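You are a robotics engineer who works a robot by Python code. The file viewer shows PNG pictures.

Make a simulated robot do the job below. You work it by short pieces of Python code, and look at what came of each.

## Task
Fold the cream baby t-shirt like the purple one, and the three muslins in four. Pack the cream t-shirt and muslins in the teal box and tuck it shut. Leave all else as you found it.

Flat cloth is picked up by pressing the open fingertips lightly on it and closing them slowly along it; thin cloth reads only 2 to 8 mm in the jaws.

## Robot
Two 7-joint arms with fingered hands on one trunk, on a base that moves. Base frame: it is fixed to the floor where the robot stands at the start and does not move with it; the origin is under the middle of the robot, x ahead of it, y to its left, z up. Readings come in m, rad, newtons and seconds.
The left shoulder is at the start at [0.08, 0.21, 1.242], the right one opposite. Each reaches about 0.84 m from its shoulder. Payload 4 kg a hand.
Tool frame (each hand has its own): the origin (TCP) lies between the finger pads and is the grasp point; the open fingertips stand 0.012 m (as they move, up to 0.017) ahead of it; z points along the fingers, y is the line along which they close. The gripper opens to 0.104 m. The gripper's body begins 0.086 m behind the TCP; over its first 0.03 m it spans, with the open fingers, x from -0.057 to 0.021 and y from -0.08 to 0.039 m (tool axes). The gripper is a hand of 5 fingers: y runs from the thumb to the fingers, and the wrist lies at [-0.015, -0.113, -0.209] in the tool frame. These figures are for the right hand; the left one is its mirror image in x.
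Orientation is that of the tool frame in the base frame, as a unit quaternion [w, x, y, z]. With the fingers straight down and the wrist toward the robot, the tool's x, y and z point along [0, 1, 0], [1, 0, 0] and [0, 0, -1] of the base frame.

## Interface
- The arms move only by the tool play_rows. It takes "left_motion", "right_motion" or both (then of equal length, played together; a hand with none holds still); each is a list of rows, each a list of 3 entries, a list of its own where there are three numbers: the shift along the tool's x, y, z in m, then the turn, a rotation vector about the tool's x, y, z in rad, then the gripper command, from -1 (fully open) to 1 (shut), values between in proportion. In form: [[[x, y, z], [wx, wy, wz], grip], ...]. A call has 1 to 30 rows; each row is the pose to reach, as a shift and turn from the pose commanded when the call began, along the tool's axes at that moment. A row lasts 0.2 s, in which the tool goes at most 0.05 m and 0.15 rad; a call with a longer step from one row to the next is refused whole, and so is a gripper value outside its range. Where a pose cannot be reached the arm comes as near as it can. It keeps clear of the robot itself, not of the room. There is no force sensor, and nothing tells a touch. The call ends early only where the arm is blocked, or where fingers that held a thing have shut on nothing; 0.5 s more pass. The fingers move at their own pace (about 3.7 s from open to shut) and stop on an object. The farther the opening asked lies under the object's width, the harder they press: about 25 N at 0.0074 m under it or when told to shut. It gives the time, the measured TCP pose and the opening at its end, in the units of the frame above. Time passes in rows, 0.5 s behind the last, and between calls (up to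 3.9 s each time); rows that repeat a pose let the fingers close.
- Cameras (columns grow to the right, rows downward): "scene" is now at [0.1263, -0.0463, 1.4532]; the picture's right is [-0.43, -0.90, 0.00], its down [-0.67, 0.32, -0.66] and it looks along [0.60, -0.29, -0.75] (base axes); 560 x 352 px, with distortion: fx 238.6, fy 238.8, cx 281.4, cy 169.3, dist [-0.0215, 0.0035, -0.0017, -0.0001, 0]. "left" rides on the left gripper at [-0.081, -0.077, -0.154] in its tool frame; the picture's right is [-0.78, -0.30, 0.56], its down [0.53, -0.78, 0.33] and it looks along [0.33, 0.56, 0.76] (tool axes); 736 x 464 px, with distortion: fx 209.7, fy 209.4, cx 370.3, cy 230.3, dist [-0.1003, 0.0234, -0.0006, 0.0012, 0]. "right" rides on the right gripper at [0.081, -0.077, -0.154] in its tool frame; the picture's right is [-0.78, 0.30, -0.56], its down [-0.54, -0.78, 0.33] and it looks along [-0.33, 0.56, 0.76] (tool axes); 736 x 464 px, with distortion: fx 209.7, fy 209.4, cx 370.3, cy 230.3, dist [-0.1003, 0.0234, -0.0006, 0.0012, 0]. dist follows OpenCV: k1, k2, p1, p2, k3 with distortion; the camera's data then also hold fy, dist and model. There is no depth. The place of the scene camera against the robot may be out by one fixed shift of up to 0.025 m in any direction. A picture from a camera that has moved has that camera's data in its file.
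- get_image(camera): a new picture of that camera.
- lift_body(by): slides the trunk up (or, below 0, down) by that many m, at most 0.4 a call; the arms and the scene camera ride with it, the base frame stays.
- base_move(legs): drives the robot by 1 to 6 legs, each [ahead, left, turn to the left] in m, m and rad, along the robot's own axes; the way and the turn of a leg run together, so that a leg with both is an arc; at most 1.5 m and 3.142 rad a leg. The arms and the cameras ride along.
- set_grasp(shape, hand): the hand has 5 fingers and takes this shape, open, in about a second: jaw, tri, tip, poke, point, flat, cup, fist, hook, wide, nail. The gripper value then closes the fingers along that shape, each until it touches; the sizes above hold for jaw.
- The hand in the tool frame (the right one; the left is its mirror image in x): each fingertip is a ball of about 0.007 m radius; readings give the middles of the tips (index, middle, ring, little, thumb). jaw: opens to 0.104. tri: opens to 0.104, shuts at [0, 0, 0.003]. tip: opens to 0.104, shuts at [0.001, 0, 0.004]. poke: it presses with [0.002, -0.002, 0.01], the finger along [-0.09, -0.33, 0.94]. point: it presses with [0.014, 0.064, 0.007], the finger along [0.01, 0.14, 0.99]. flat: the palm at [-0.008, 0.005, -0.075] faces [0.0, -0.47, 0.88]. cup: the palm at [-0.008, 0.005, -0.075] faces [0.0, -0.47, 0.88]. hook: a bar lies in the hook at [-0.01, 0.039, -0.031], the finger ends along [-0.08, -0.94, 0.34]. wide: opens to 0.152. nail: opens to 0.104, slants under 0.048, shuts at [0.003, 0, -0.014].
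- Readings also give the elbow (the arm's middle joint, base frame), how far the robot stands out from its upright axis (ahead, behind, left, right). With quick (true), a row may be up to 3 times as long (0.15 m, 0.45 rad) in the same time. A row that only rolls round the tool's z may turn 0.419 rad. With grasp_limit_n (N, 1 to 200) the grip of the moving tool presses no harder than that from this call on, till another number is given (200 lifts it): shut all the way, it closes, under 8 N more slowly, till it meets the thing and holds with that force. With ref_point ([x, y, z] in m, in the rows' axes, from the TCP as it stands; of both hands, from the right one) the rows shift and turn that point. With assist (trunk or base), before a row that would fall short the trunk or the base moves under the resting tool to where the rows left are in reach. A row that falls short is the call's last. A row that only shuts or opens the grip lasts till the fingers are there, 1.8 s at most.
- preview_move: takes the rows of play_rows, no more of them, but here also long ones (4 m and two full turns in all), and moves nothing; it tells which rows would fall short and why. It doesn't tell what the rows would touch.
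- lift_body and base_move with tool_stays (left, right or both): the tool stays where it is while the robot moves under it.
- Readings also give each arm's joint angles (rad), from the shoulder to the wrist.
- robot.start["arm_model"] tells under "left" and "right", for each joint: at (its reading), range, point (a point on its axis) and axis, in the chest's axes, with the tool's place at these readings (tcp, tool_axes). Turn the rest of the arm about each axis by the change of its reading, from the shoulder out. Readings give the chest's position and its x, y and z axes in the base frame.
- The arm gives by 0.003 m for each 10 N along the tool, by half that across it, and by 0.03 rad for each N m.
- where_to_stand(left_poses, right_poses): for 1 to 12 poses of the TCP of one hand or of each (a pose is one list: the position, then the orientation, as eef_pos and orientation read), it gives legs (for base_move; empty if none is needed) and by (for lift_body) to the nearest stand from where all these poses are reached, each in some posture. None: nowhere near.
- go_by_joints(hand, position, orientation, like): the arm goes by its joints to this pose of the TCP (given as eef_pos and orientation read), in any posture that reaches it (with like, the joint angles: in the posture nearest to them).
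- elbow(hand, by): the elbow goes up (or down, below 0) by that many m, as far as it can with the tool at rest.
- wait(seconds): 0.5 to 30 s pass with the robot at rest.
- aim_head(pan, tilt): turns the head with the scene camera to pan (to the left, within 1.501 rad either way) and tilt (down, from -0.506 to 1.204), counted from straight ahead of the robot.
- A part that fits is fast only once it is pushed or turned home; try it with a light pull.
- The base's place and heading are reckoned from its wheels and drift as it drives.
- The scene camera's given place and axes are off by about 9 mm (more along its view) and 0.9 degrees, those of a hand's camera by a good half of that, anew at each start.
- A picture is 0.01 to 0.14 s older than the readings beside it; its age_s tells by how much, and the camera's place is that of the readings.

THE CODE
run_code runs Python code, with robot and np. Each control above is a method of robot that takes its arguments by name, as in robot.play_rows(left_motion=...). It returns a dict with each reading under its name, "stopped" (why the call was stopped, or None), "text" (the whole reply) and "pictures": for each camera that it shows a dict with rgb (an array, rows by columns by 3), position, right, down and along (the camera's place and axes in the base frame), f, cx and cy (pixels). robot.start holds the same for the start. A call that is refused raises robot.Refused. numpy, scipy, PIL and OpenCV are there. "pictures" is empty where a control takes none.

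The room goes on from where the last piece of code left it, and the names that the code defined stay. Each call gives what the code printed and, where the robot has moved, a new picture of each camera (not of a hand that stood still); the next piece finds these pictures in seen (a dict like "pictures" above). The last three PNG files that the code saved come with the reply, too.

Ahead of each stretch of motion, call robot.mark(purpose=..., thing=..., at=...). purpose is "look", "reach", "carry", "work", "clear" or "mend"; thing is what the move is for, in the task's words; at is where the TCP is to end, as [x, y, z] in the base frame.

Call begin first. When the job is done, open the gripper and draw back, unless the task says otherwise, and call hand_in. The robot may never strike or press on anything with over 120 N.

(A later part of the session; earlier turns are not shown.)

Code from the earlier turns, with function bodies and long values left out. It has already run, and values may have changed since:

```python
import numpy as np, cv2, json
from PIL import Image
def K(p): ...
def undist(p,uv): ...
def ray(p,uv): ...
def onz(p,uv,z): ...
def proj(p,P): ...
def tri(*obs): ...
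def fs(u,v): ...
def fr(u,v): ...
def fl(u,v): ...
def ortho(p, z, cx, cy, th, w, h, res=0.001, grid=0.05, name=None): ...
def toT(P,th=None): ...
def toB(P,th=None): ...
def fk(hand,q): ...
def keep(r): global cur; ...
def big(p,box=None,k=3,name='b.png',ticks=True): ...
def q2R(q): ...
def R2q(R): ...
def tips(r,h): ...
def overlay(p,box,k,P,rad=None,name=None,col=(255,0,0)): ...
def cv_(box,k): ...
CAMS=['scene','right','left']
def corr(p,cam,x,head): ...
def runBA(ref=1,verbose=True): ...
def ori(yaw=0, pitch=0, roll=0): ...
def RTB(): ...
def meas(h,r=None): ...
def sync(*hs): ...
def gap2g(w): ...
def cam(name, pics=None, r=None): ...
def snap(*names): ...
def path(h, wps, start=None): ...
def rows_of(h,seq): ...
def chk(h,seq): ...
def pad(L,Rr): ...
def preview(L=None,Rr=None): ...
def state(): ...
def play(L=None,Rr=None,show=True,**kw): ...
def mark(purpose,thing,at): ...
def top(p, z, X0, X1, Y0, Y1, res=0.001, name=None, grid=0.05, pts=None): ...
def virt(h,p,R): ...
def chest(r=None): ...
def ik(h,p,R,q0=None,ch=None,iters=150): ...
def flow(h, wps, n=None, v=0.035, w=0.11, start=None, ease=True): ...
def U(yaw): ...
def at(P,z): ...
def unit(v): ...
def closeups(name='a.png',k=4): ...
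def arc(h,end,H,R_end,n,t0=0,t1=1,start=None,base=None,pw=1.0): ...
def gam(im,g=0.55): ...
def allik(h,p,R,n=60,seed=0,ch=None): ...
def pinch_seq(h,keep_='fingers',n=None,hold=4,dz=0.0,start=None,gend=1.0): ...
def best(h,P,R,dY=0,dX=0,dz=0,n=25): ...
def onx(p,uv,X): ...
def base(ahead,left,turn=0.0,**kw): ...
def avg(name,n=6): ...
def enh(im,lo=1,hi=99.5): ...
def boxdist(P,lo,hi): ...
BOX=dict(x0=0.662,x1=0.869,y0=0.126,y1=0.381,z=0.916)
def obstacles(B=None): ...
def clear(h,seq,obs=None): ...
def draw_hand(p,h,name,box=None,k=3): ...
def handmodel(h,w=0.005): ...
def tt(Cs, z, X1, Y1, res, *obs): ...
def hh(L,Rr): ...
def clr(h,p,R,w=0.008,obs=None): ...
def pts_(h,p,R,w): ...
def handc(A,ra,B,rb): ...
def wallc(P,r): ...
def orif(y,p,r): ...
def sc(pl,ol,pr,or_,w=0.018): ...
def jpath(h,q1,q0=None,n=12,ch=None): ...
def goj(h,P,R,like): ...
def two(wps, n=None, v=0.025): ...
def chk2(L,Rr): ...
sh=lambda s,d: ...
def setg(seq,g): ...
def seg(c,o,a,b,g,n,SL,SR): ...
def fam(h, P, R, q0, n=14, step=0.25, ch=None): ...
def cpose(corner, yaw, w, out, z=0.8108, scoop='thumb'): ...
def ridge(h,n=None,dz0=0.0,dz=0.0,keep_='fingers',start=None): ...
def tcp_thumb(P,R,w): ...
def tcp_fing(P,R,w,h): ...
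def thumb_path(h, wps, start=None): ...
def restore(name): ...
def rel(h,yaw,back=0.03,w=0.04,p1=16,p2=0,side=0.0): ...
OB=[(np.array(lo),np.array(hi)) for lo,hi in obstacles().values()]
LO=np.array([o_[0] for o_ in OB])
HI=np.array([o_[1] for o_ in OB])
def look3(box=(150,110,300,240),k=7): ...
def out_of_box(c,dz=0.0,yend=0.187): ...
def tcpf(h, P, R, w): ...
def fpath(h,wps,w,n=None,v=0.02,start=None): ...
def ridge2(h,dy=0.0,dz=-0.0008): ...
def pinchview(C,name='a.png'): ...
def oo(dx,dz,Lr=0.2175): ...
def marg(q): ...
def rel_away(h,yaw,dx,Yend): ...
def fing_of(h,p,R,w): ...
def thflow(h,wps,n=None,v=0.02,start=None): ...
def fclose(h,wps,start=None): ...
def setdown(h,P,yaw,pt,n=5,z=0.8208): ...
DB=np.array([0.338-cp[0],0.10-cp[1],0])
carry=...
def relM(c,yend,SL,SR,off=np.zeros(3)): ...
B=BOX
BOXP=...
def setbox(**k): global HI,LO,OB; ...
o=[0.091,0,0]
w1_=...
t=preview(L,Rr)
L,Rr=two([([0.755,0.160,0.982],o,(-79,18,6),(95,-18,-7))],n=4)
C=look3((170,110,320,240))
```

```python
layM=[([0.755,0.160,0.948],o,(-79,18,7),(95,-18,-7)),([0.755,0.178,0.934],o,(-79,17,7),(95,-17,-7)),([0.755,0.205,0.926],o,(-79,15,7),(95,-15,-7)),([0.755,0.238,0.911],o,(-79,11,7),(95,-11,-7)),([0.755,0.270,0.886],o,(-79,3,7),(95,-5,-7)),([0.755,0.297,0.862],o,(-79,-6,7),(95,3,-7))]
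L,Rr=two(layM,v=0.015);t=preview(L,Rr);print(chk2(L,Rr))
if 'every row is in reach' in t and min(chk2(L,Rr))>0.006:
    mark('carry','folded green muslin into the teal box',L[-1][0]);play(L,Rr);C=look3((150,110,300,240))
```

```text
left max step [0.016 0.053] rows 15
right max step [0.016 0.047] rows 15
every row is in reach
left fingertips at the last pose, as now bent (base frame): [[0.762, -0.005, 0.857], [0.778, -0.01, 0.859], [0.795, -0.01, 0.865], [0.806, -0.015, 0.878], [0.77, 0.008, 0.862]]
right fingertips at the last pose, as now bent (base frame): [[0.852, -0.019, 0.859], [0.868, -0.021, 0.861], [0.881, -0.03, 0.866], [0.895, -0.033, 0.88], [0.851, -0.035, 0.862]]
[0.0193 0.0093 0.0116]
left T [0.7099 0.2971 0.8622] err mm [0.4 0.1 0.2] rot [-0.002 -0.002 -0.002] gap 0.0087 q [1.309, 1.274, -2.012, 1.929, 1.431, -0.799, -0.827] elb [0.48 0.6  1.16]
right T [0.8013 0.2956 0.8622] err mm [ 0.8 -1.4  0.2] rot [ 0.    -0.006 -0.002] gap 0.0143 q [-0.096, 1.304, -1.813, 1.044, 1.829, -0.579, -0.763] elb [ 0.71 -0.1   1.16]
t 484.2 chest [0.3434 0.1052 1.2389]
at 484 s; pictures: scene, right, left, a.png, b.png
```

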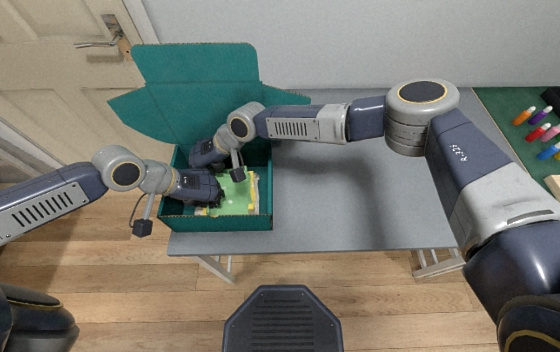

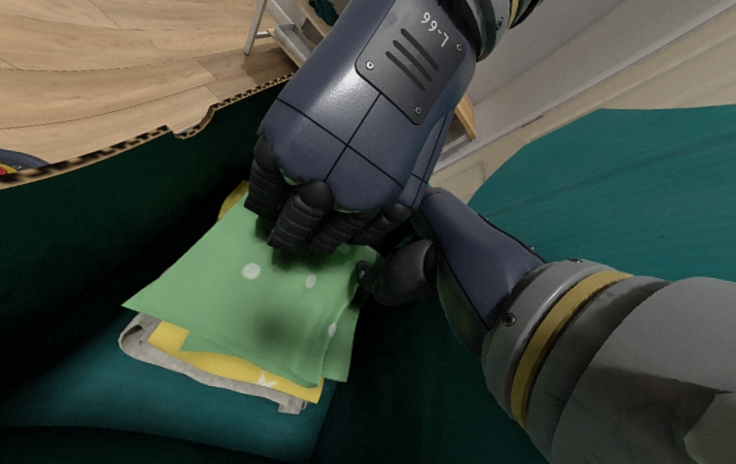

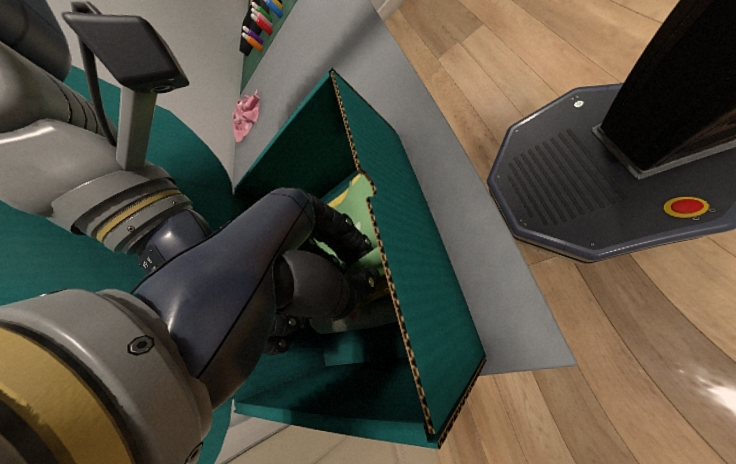

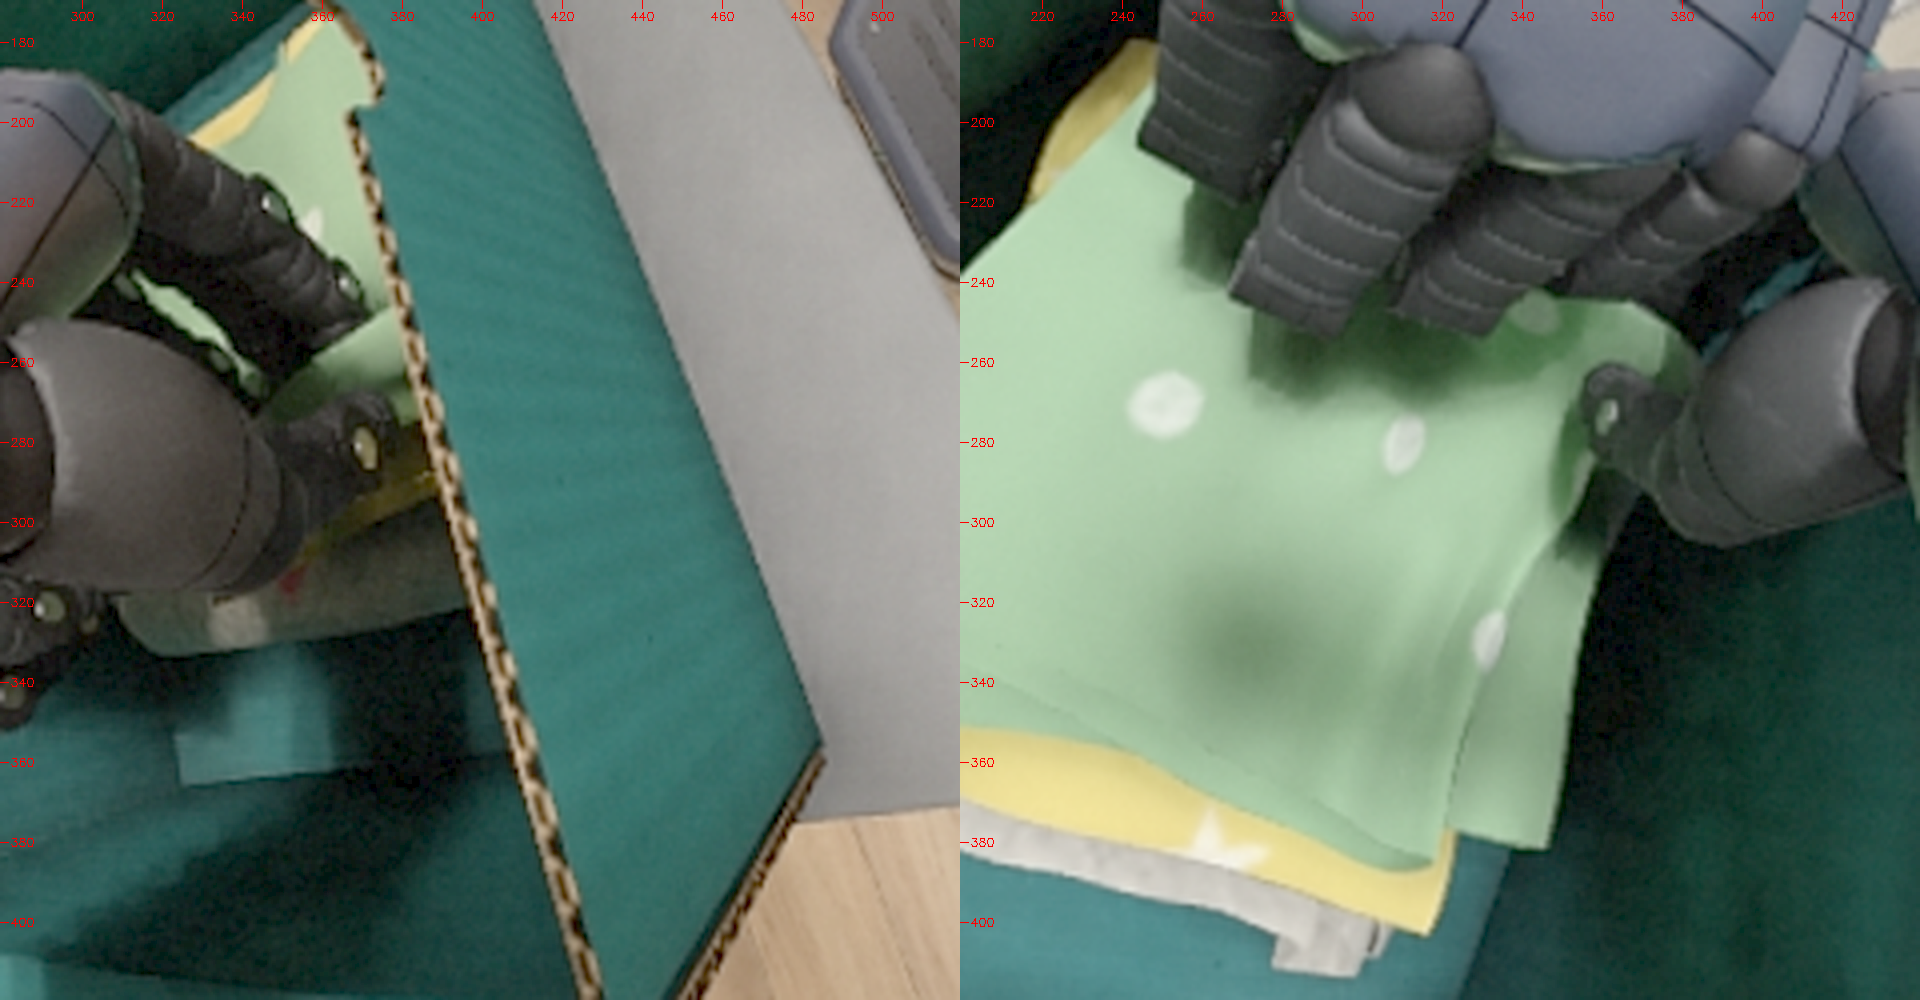

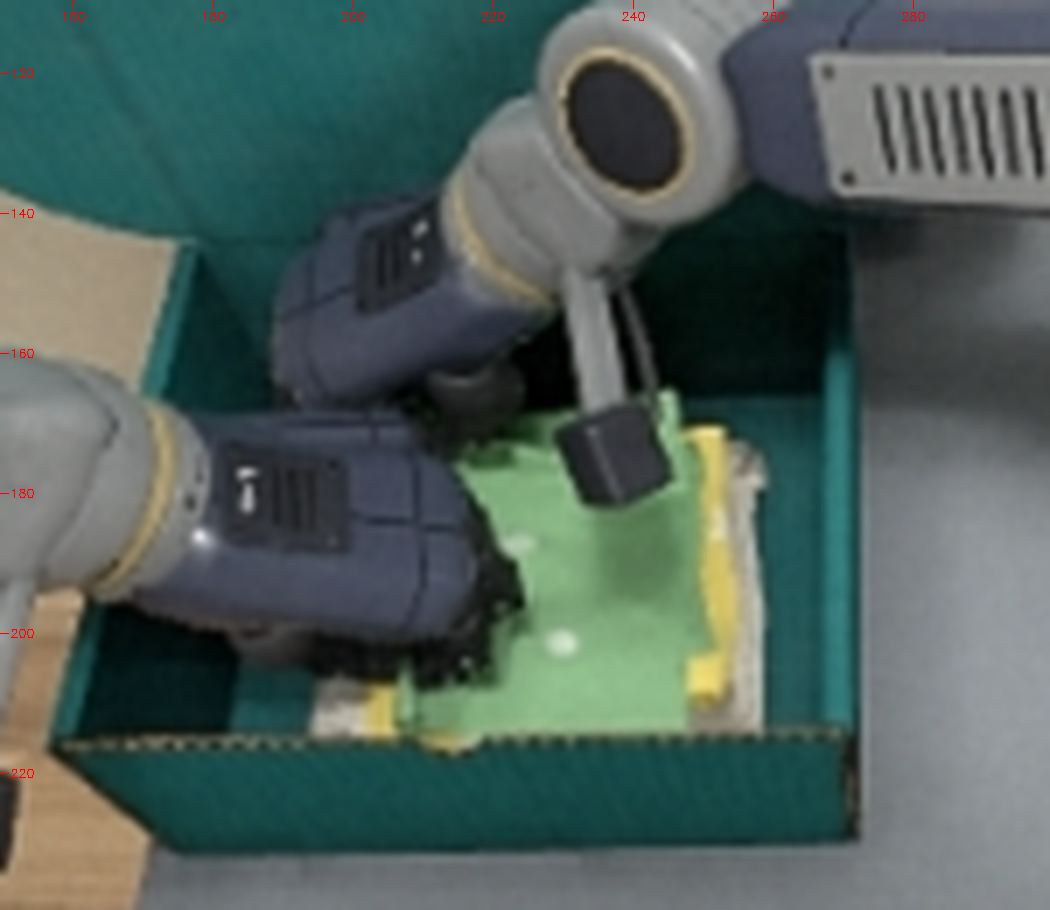

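```python
def outM(c,yend):
    g24=gap2g(0.026);L,Rr=[],[];z=c[2]
    for c_,a,b,g,n in (([c[0],c[1],z-0.003],(-79,-14,7),(95,8,-7),g24,4),([c[0],yend,z-0.003],(-79,-22,7),(95,14,-7),None,4),([c[0],yend-0.003,z+0.045],(-79,-18,7),(95,12,-7),None,3)):
        l,r=seg(np.array(c_),[0.091,0,0],a,b,g,n,L[-1] if L else None,Rr[-1] if Rr else None);L+=l;Rr+=r
    L+=flow('left',[([0.703,0.31,0.965],ori(-72,0,5),None),([0.68,0.305,1.0],ori(-45,10,0),gap2g(0.035)),([0.70,0.27,1.0],ori(-15,10),gap2g(0.03))],n=18,start=L[-1])
    Rr+=flow('right',[([0.797,0.265,0.965],ori(90,0,-7),None),([0.765,0.13,1.0],ori(55,0,0),gap2g(0.035)),([0.72,-0.02,1.0],ori(15,10),gap2g(0.03))],n=18,start=Rr[-1])
    return L,Rr
L,Rr=outM([0.755,0.297,0.862],0.320);t=preview(L,Rr);print(chk2(L[:11],Rr[:11]),chk2(L[11:],Rr[11:]))
if 'every row is in reach' in t and min(chk2(L,Rr))>0.005:
    mark('clear','green muslin in the teal box',L[-1][0]);play(L,Rr);C={n:avg(n,5) for n in CAMS}
    a=gam(big(C['left'],(340,190,520,350),5,None));b=gam(big(C['right'],(80,90,280,250),5,None));Image.fromarray(np.hstack([a,b])).save('a.png')
    Image.fromarray(gam(np.hstack([top(C[n],0.846,0.65,0.87,0.14,0.38,0.0004,grid=0.02) for n in CAMS]))).save('b.png')
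```

```text
left max step [0.016 0.093] rows 29
right max step [0.025 0.108] rows 29
every row is in reach
left fingertips at the last pose, as now bent (base frame): [[0.755, -0.029, 0.999], [0.766, -0.016, 0.999], [0.773, 0.0, 1.002], [0.782, 0.011, 1.014], [0.747, -0.015, 0.998]]
right fingertips at the last pose, as now bent (base frame): [[0.67, -0.29, 0.999], [0.671, -0.306, 0.999], [0.664, -0.322, 1.002], [0.662, -0.337, 1.014], [0.654, -0.292, 0.999]]
[0.0222 0.0061 0.01  ] [0.0323 0.0103 0.0059]
left T [0.7005 0.2688 1.0002] err mm [ 0.5 -1.2  0.2] rot [-0.002 -0.005  0.001] gap 0.0307 q [1.489, 1.023, -1.806, 2.515, 0.504, -1.264, 0.756] elb [0.43 0.57 1.09]
right T [ 0.7201 -0.0225  0.9998] err mm [ 0.1 -2.5 -0.2] rot [0.    0.001 0.003] gap 0.0301 q [0.96, 1.665, -1.936, 2.431, 0.475, -1.107, 1.571] elb [ 0.57 -0.36  1.27]
t 490.8 chest [0.3425 0.1038 1.2381]
at 491 s; pictures: scene, right, left, a.png, b.png
```

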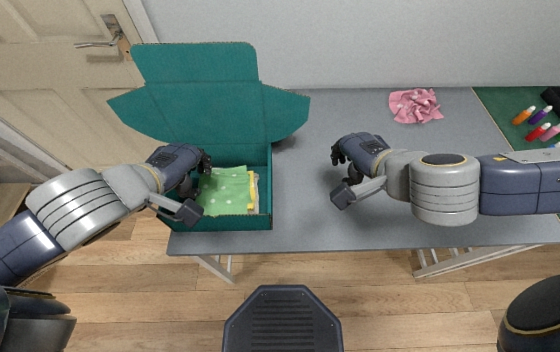

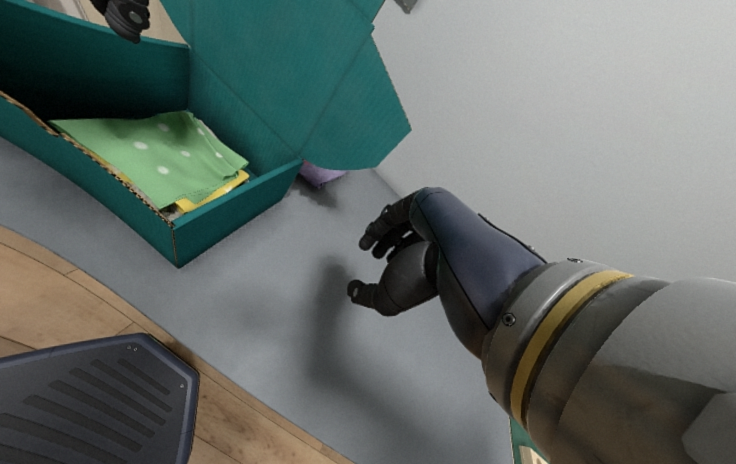

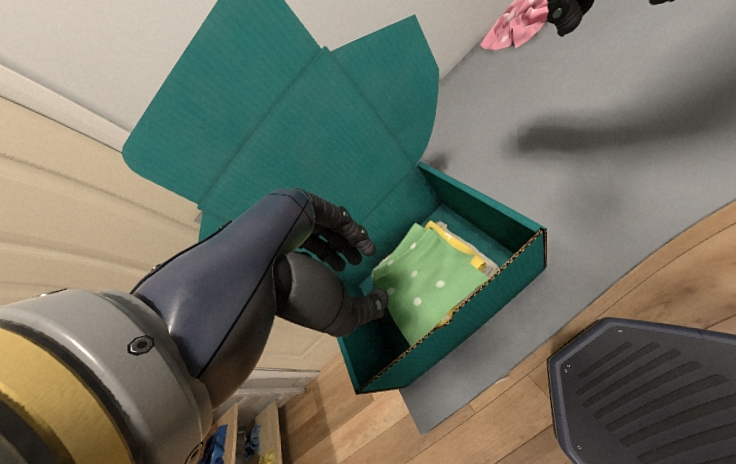

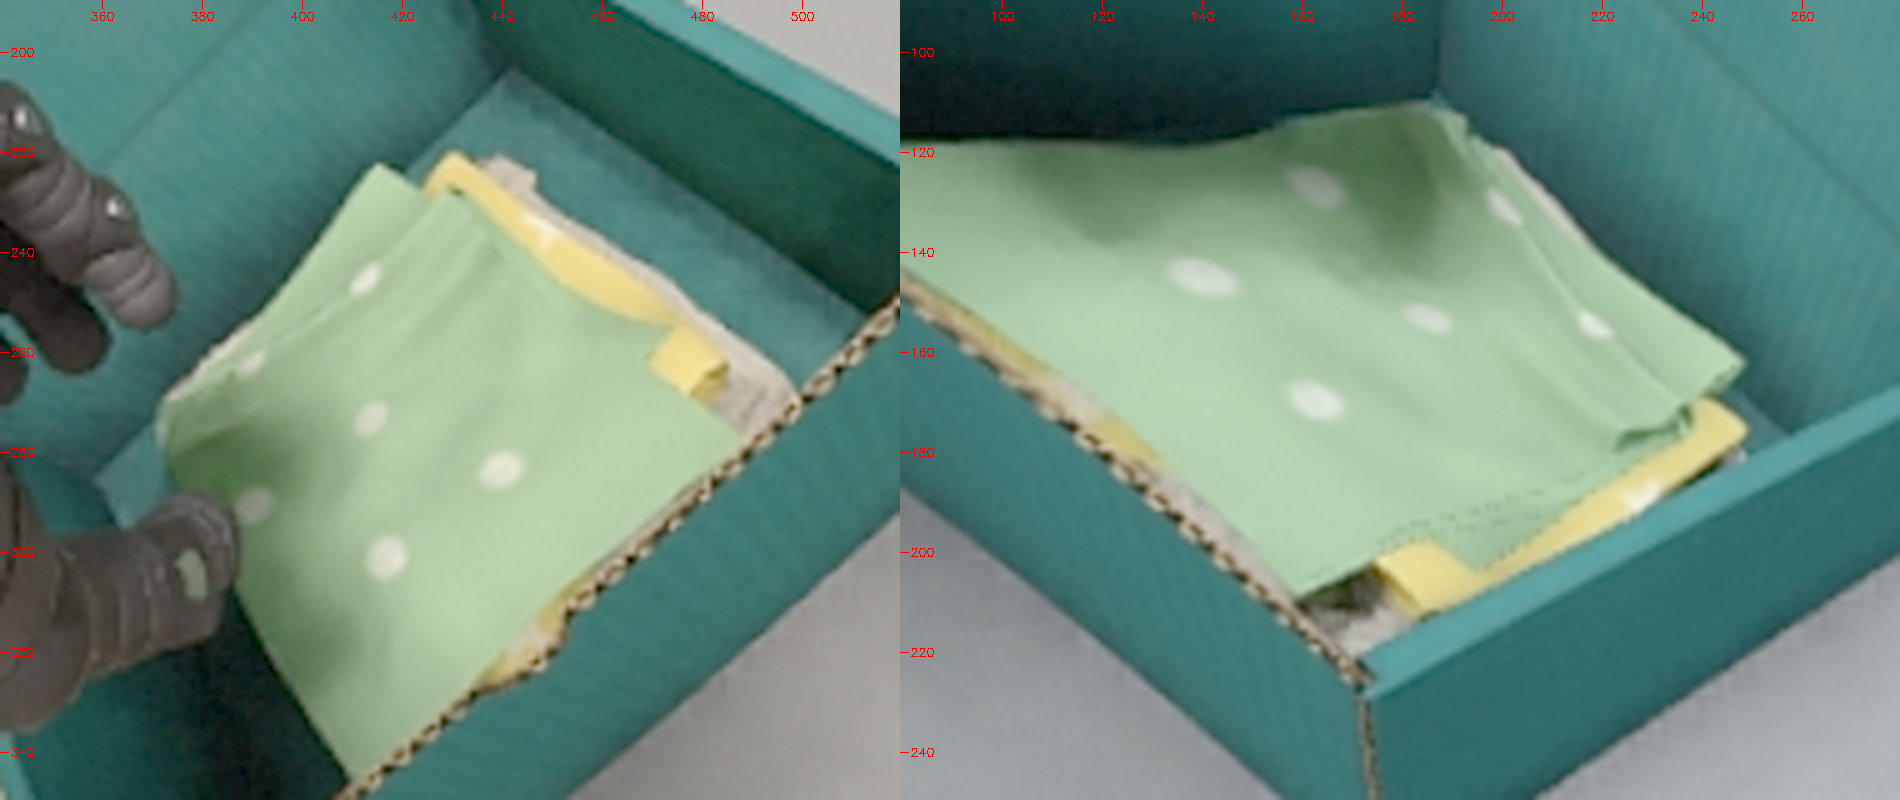

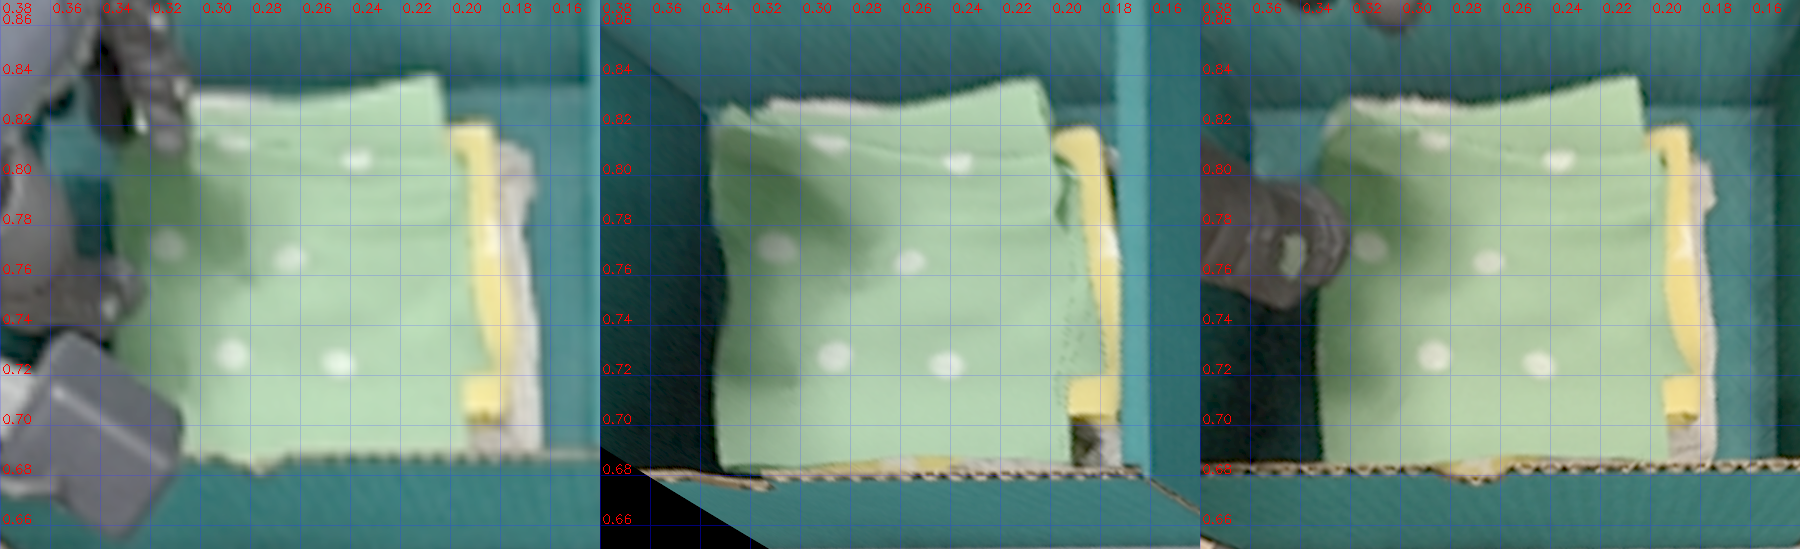

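```python
cp,cR=chest()
for cx in(0.34,0.37,0.40):
  for cz in(1.238,1.138):
    ch=(np.array([cx,-0.40,cz]),cR);s=''
    for h,F,yw in(('left',[1.062,-0.325,0.8075],-25),('right',[1.068,-0.472,0.8075],25)):
        for pt in(-8,-4):
            R=ori(yw,pt);q,e,pts=ik(h,tcpf(h,F,R,0.03),R,[0.46,1.03,-1.58,1.45,0.77,-1.06,0.57],ch);s+=' %d:%s'%(pt,(round(q[3],2),marg(q)) if e<1e-3 else 'X')
    print(cx,cz,s)
print([onz(C['scene'],(283,285),z).round(3) for z in(0.1,0.15,0.2)],tri((C['scene'],(262,286)),(C['left'],(606,319))),tri((C['scene'],(305,286)),(C['right'],(150,335))))
```

```text
0.34 1.238  -8:(np.float64(0.19), 0.15) -4:(np.float64(0.37), 0.34) -8:X -4:(np.float64(0.23), 0.19)
0.34 1.138  -8:(np.float64(0.54), 0.5) -4:(np.float64(0.66), 0.63) -8:(np.float64(0.43), 0.4) -4:(np.float64(0.57), 0.54)
0.37 1.238  -8:(np.float64(0.56), 0.52) -4:(np.float64(0.66), 0.63) -8:(np.float64(0.46), 0.42) -4:(np.float64(0.58), 0.54)
0.37 1.138  -8:(np.float64(0.79), 0.75) -4:(np.float64(0.88), 0.85) -8:(np.float64(0.71), 0.68) -4:(np.float64(0.82), 0.78)
0.4 1.238  -8:(np.float64(0.79), 0.76) -4:(np.float64(0.87), 0.84) -8:(np.float64(0.72), 0.68) -4:(np.float64(0.8), 0.77)
0.4 1.138  -8:(np.float64(0.99), 0.92) -4:(np.float64(1.07), 0.95) -8:(np.float64(0.92), 0.89) -4:(np.float64(1.01), 0.94)
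[array([0.597, 0.097, 0.1  ]), array([0.592, 0.098, 0.15 ]), array([0.587, 0.098, 0.2  ])] (array([0.556 , 0.1443, 0.782 ]), [0.0314, 0.0314]) (array([0.557 , 0.0669, 0.8273]), [0.0392, 0.0392])
at 491 s; pictures: none, as the robot has not moved
```

```python
mark('reach','pink muslin, near corners',(1.04,-0.32,0.82))
base(0.014,-0.51);r=keep(robot.lift_body(by=-0.10));sync();state()
C={n:avg(n,6) for n in CAMS}
top(C['scene'],0.805,0.98,1.24,-0.54,-0.26,0.0003,grid=0.02,name='a.png');
```

```text
left T [ 0.7106 -0.2469  1.0003] err mm [0. 0. 0.] rot [0. 0. 0.] gap 0.031 q [1.485, 1.023, -1.805, 2.517, 0.503, -1.271, 0.756] elb [0.44 0.06 1.09]
right T [ 0.7315 -0.5378  1.    ] err mm [0. 0. 0.] rot [0. 0. 0.] gap 0.0301 q [0.958, 1.665, -1.934, 2.431, 0.476, -1.108, 1.569] elb [ 0.59 -0.88  1.27]
t 494.3 chest [ 0.3536 -0.4134  1.2381]
[0.1669, -0.5148, -0.393]
left T [ 0.7107 -0.2461  0.9002] err mm [0. 0. 0.] rot [0. 0. 0.] gap 0.031 q [1.485, 1.023, -1.806, 2.515, 0.503, -1.269, 0.756] elb [0.44 0.06 0.99]
right T [ 0.7315 -0.5369  0.9006] err mm [0. 0. 0.] rot [0. 0. 0.] gap 0.0301 q [0.956, 1.665, -1.934, 2.431, 0.476, -1.11, 1.569] elb [ 0.59 -0.88  1.17]
t 496.1 chest [ 0.3535 -0.4126  1.1385]
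at 496 s; pictures: scene, right, left, a.png
```

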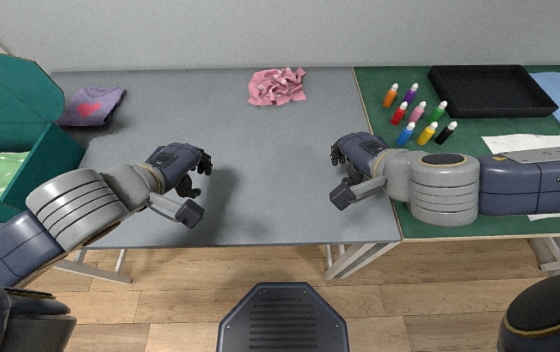

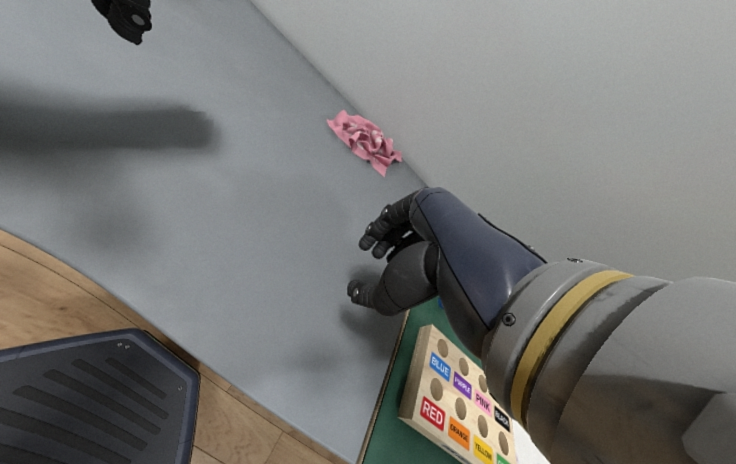

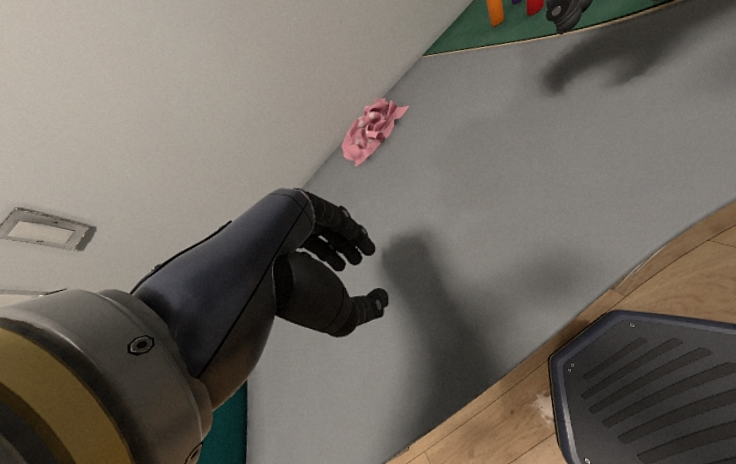

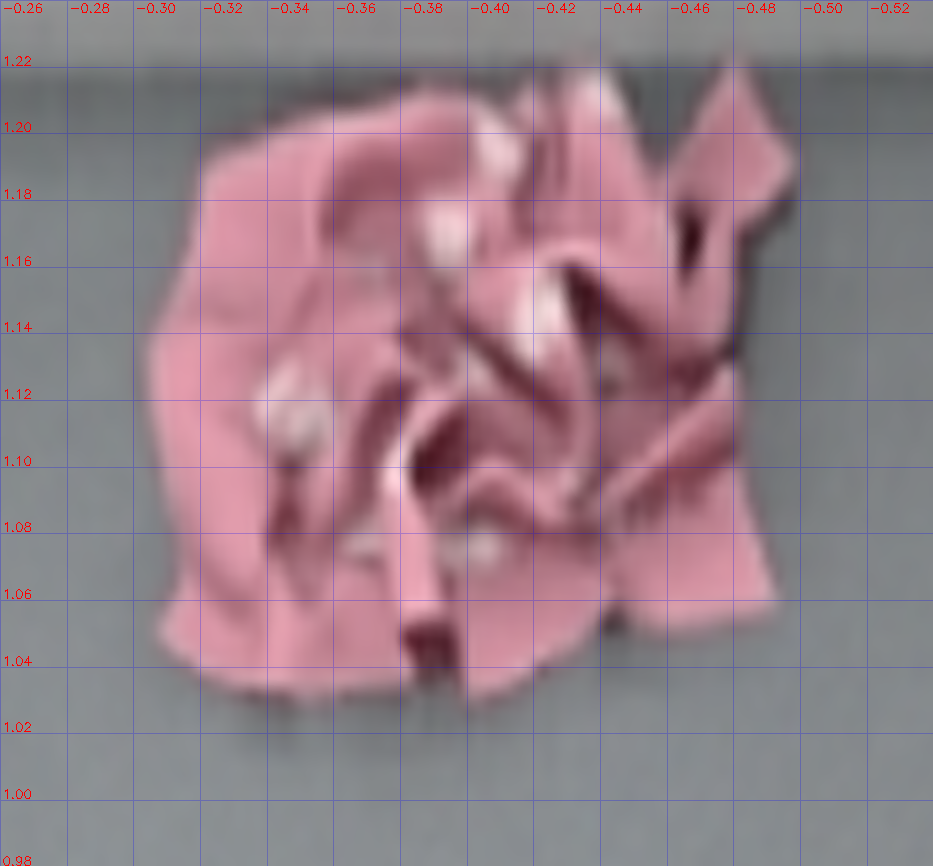

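```python
wf=0.03
L=fpath('left',[((0.95,-0.30,0.885),(-24,-2)),((1.035,-0.322,0.845),(-28,-7))],wf,n=14)
Rr=fpath('right',[((0.96,-0.50,0.885),(18,-2)),((1.052,-0.478,0.845),(20,-7))],wf,n=14)
t=preview(L,Rr);print(hh(L,Rr))
if 'every row is in reach' in t and hh(L,Rr)[0]>0.008:
    play(L,Rr);C={n:avg(n,3) for n in CAMS}
    a=big(C['left'],(280,100,500,320),4,None);b=big(C['right'],(240,100,460,320),4,None);Image.fromarray(np.hstack([a,b])).save('a.png')
    Image.fromarray(np.hstack([top(C[n],0.804,1.0,1.24,-0.53,-0.27,0.0003,grid=0.02) for n in('left','right')])).save('b.png')
```

```text
left max step [0.027 0.033] rows 14
right max step [0.027 0.028] rows 14
every row is in reach
left fingertips at the last pose, as now bent (base frame): [[0.829, -0.696, 0.845], [0.842, -0.685, 0.845], [0.856, -0.676, 0.849], [0.869, -0.669, 0.86], [0.805, -0.658, 0.851]]
right fingertips at the last pose, as now bent (base frame): [[0.792, -0.833, 0.844], [0.791, -0.85, 0.844], [0.792, -0.867, 0.848], [0.794, -0.883, 0.86], [0.747, -0.838, 0.851]]
(0.027, 13)
left T [ 1.0147 -0.3137  0.8512] err mm [-0.1  0.4 -0.3] rot [ 0.001  0.002 -0.001] gap 0.031 q [0.354, 1.304, -1.306, 0.953, 1.159, -1.1, 0.077] elb [ 0.7  -0.09  1.05]
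right T [ 1.0306 -0.4832  0.8509] err mm [-0.3 -0.1 -0.6] rot [ 0.002  0.003 -0.004] gap 0.0301 q [0.22, 1.555, -1.824, 0.833, 1.576, -0.869, 0.312] elb [ 0.72 -0.71  1.14]
t 499.4 chest [ 0.3558 -0.4125  1.136 ]
at 499 s; pictures: scene, right, left, a.png, b.png
```

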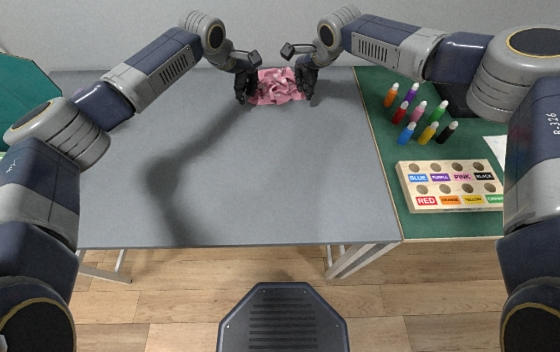

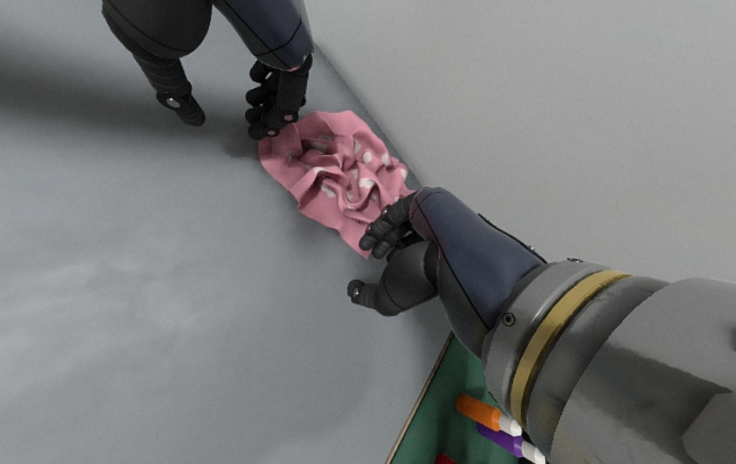

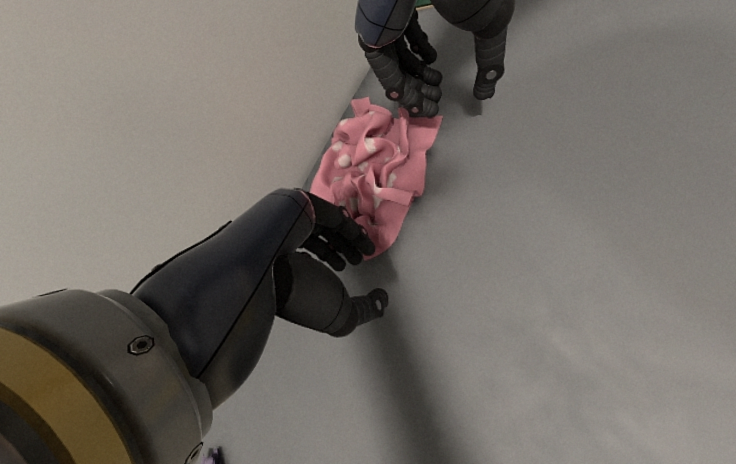

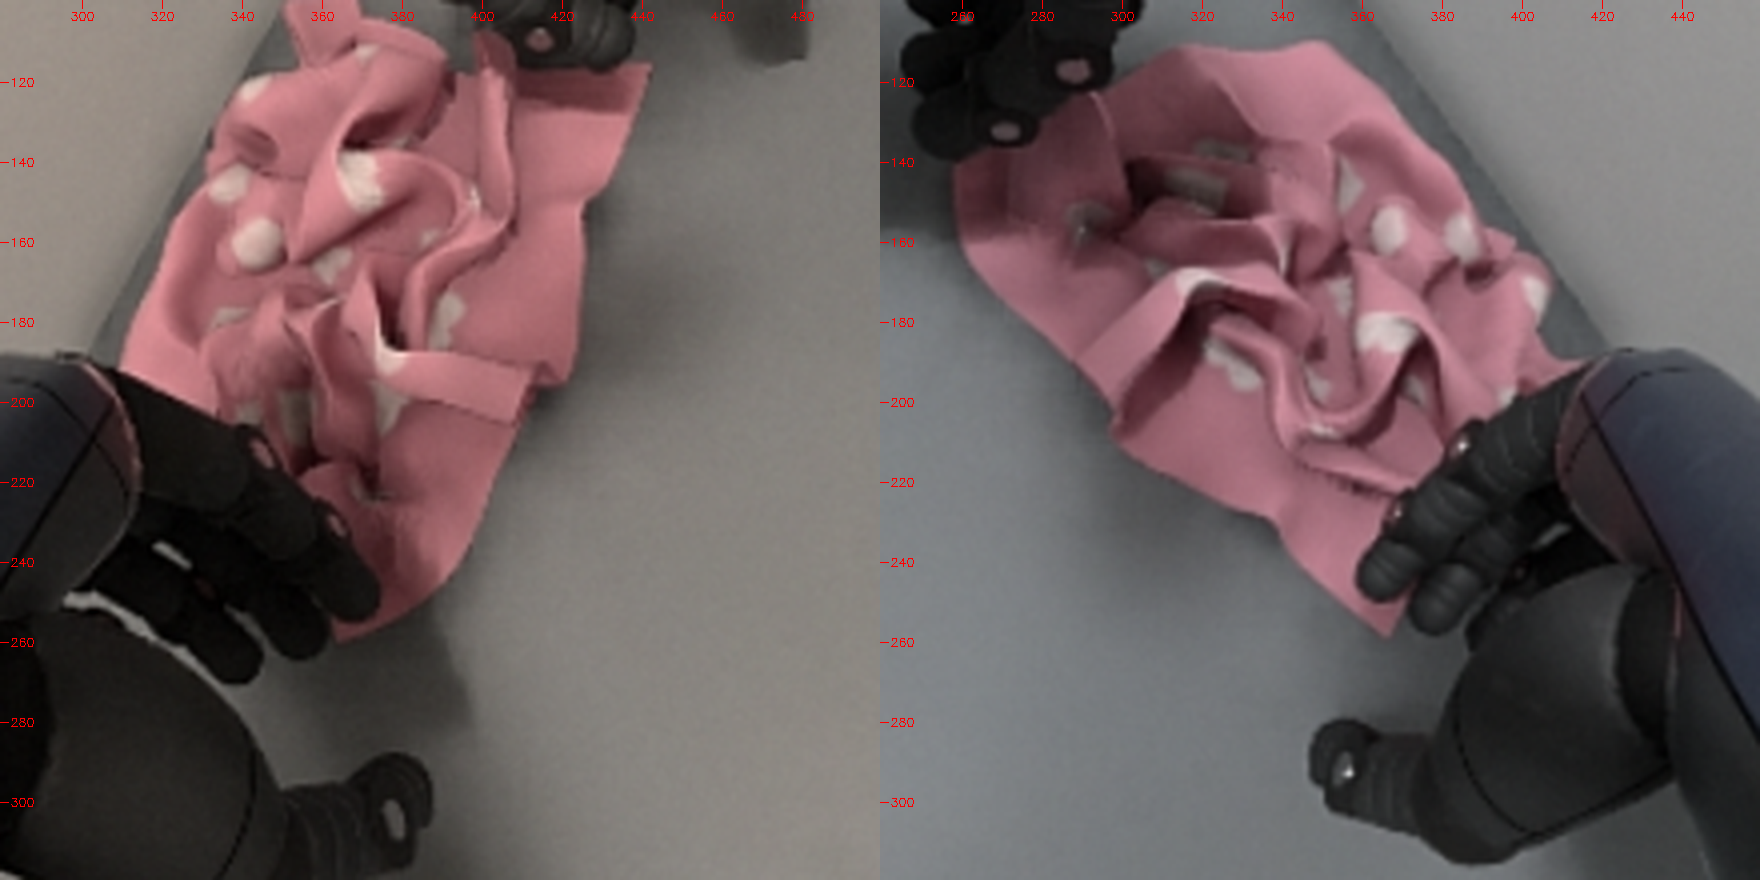

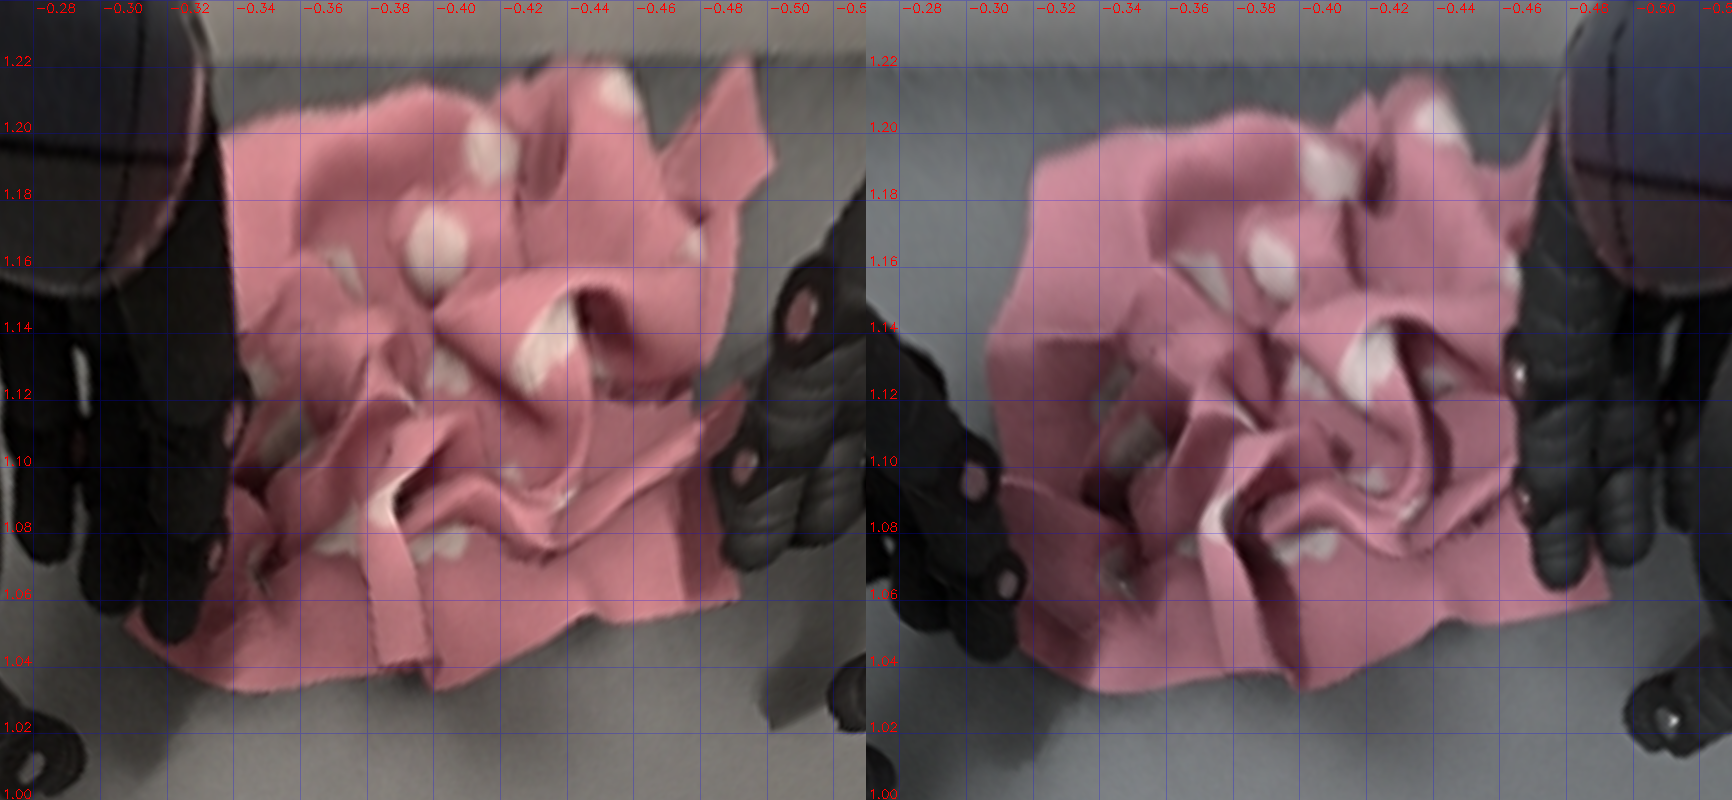

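```python
zf=0.8070
L=fpath('left',[((1.050,-0.328,0.822),(-28,-8)),((1.052,-0.328,zf),(-28,-8))],wf,n=6)
Rr=fpath('right',[((1.069,-0.475,0.822),(18,-8)),((1.073,-0.474,zf),(18,-8))],wf,n=6)
L2=fpath('left',[((1.01,-0.312,zf),(-21,-8)),((0.92,-0.296,zf),(-12,-8))],wf,n=12,start=L[-1])
R2=fpath('right',[((1.025,-0.505,zf),(13,-8)),((0.925,-0.523,zf),(7,-8))],wf,n=12,start=Rr[-1])
t=preview(L+L2,Rr+R2);print(hh(L+L2,Rr+R2))
if 'every row is in reach' in t and hh(L+L2,Rr+R2)[0]>0.008:
    mark('work','spread the pink muslin',L2[-1][0]);play(L+L2,Rr+R2);C={n:avg(n,3) for n in CAMS}
    Image.fromarray(np.hstack([top(C[n],0.804,0.86,1.24,-0.60,-0.22,0.00043,grid=0.02) for n in('left','right')])).save('b.png')
```

```text
left max step [0.014 0.034] rows 18
right max step [0.016 0.023] rows 18
every row is in reach
left fingertips at the last pose, as now bent (base frame): [[0.734, -0.63, 0.807], [0.743, -0.616, 0.807], [0.754, -0.603, 0.811], [0.766, -0.593, 0.822], [0.701, -0.6, 0.814]]
right fingertips at the last pose, as now bent (base frame): [[0.659, -0.827, 0.806], [0.654, -0.843, 0.806], [0.651, -0.86, 0.81], [0.651, -0.876, 0.822], [0.614, -0.821, 0.813]]
(0.015, 3)
left T [ 0.8989 -0.2941  0.8157] err mm [ 0.4 -0.1  1.8] rot [-0.005  0.003  0.002] gap 0.0313 q [0.654, 1.134, -1.484, 1.548, 0.81, -1.236, 0.695] elb [ 0.64 -0.02  1.01]
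right T [ 0.905  -0.5229  0.8153] err mm [1.6 0.2 1.4] rot [-0.008  0.005  0.002] gap 0.0298 q [0.497, 1.649, -2.025, 1.513, 1.168, -0.833, 1.143] elb [ 0.68 -0.78  1.17]
t 503.5 chest [ 0.3545 -0.4126  1.1383]
at 503 s; pictures: scene, right, left, b.png
```

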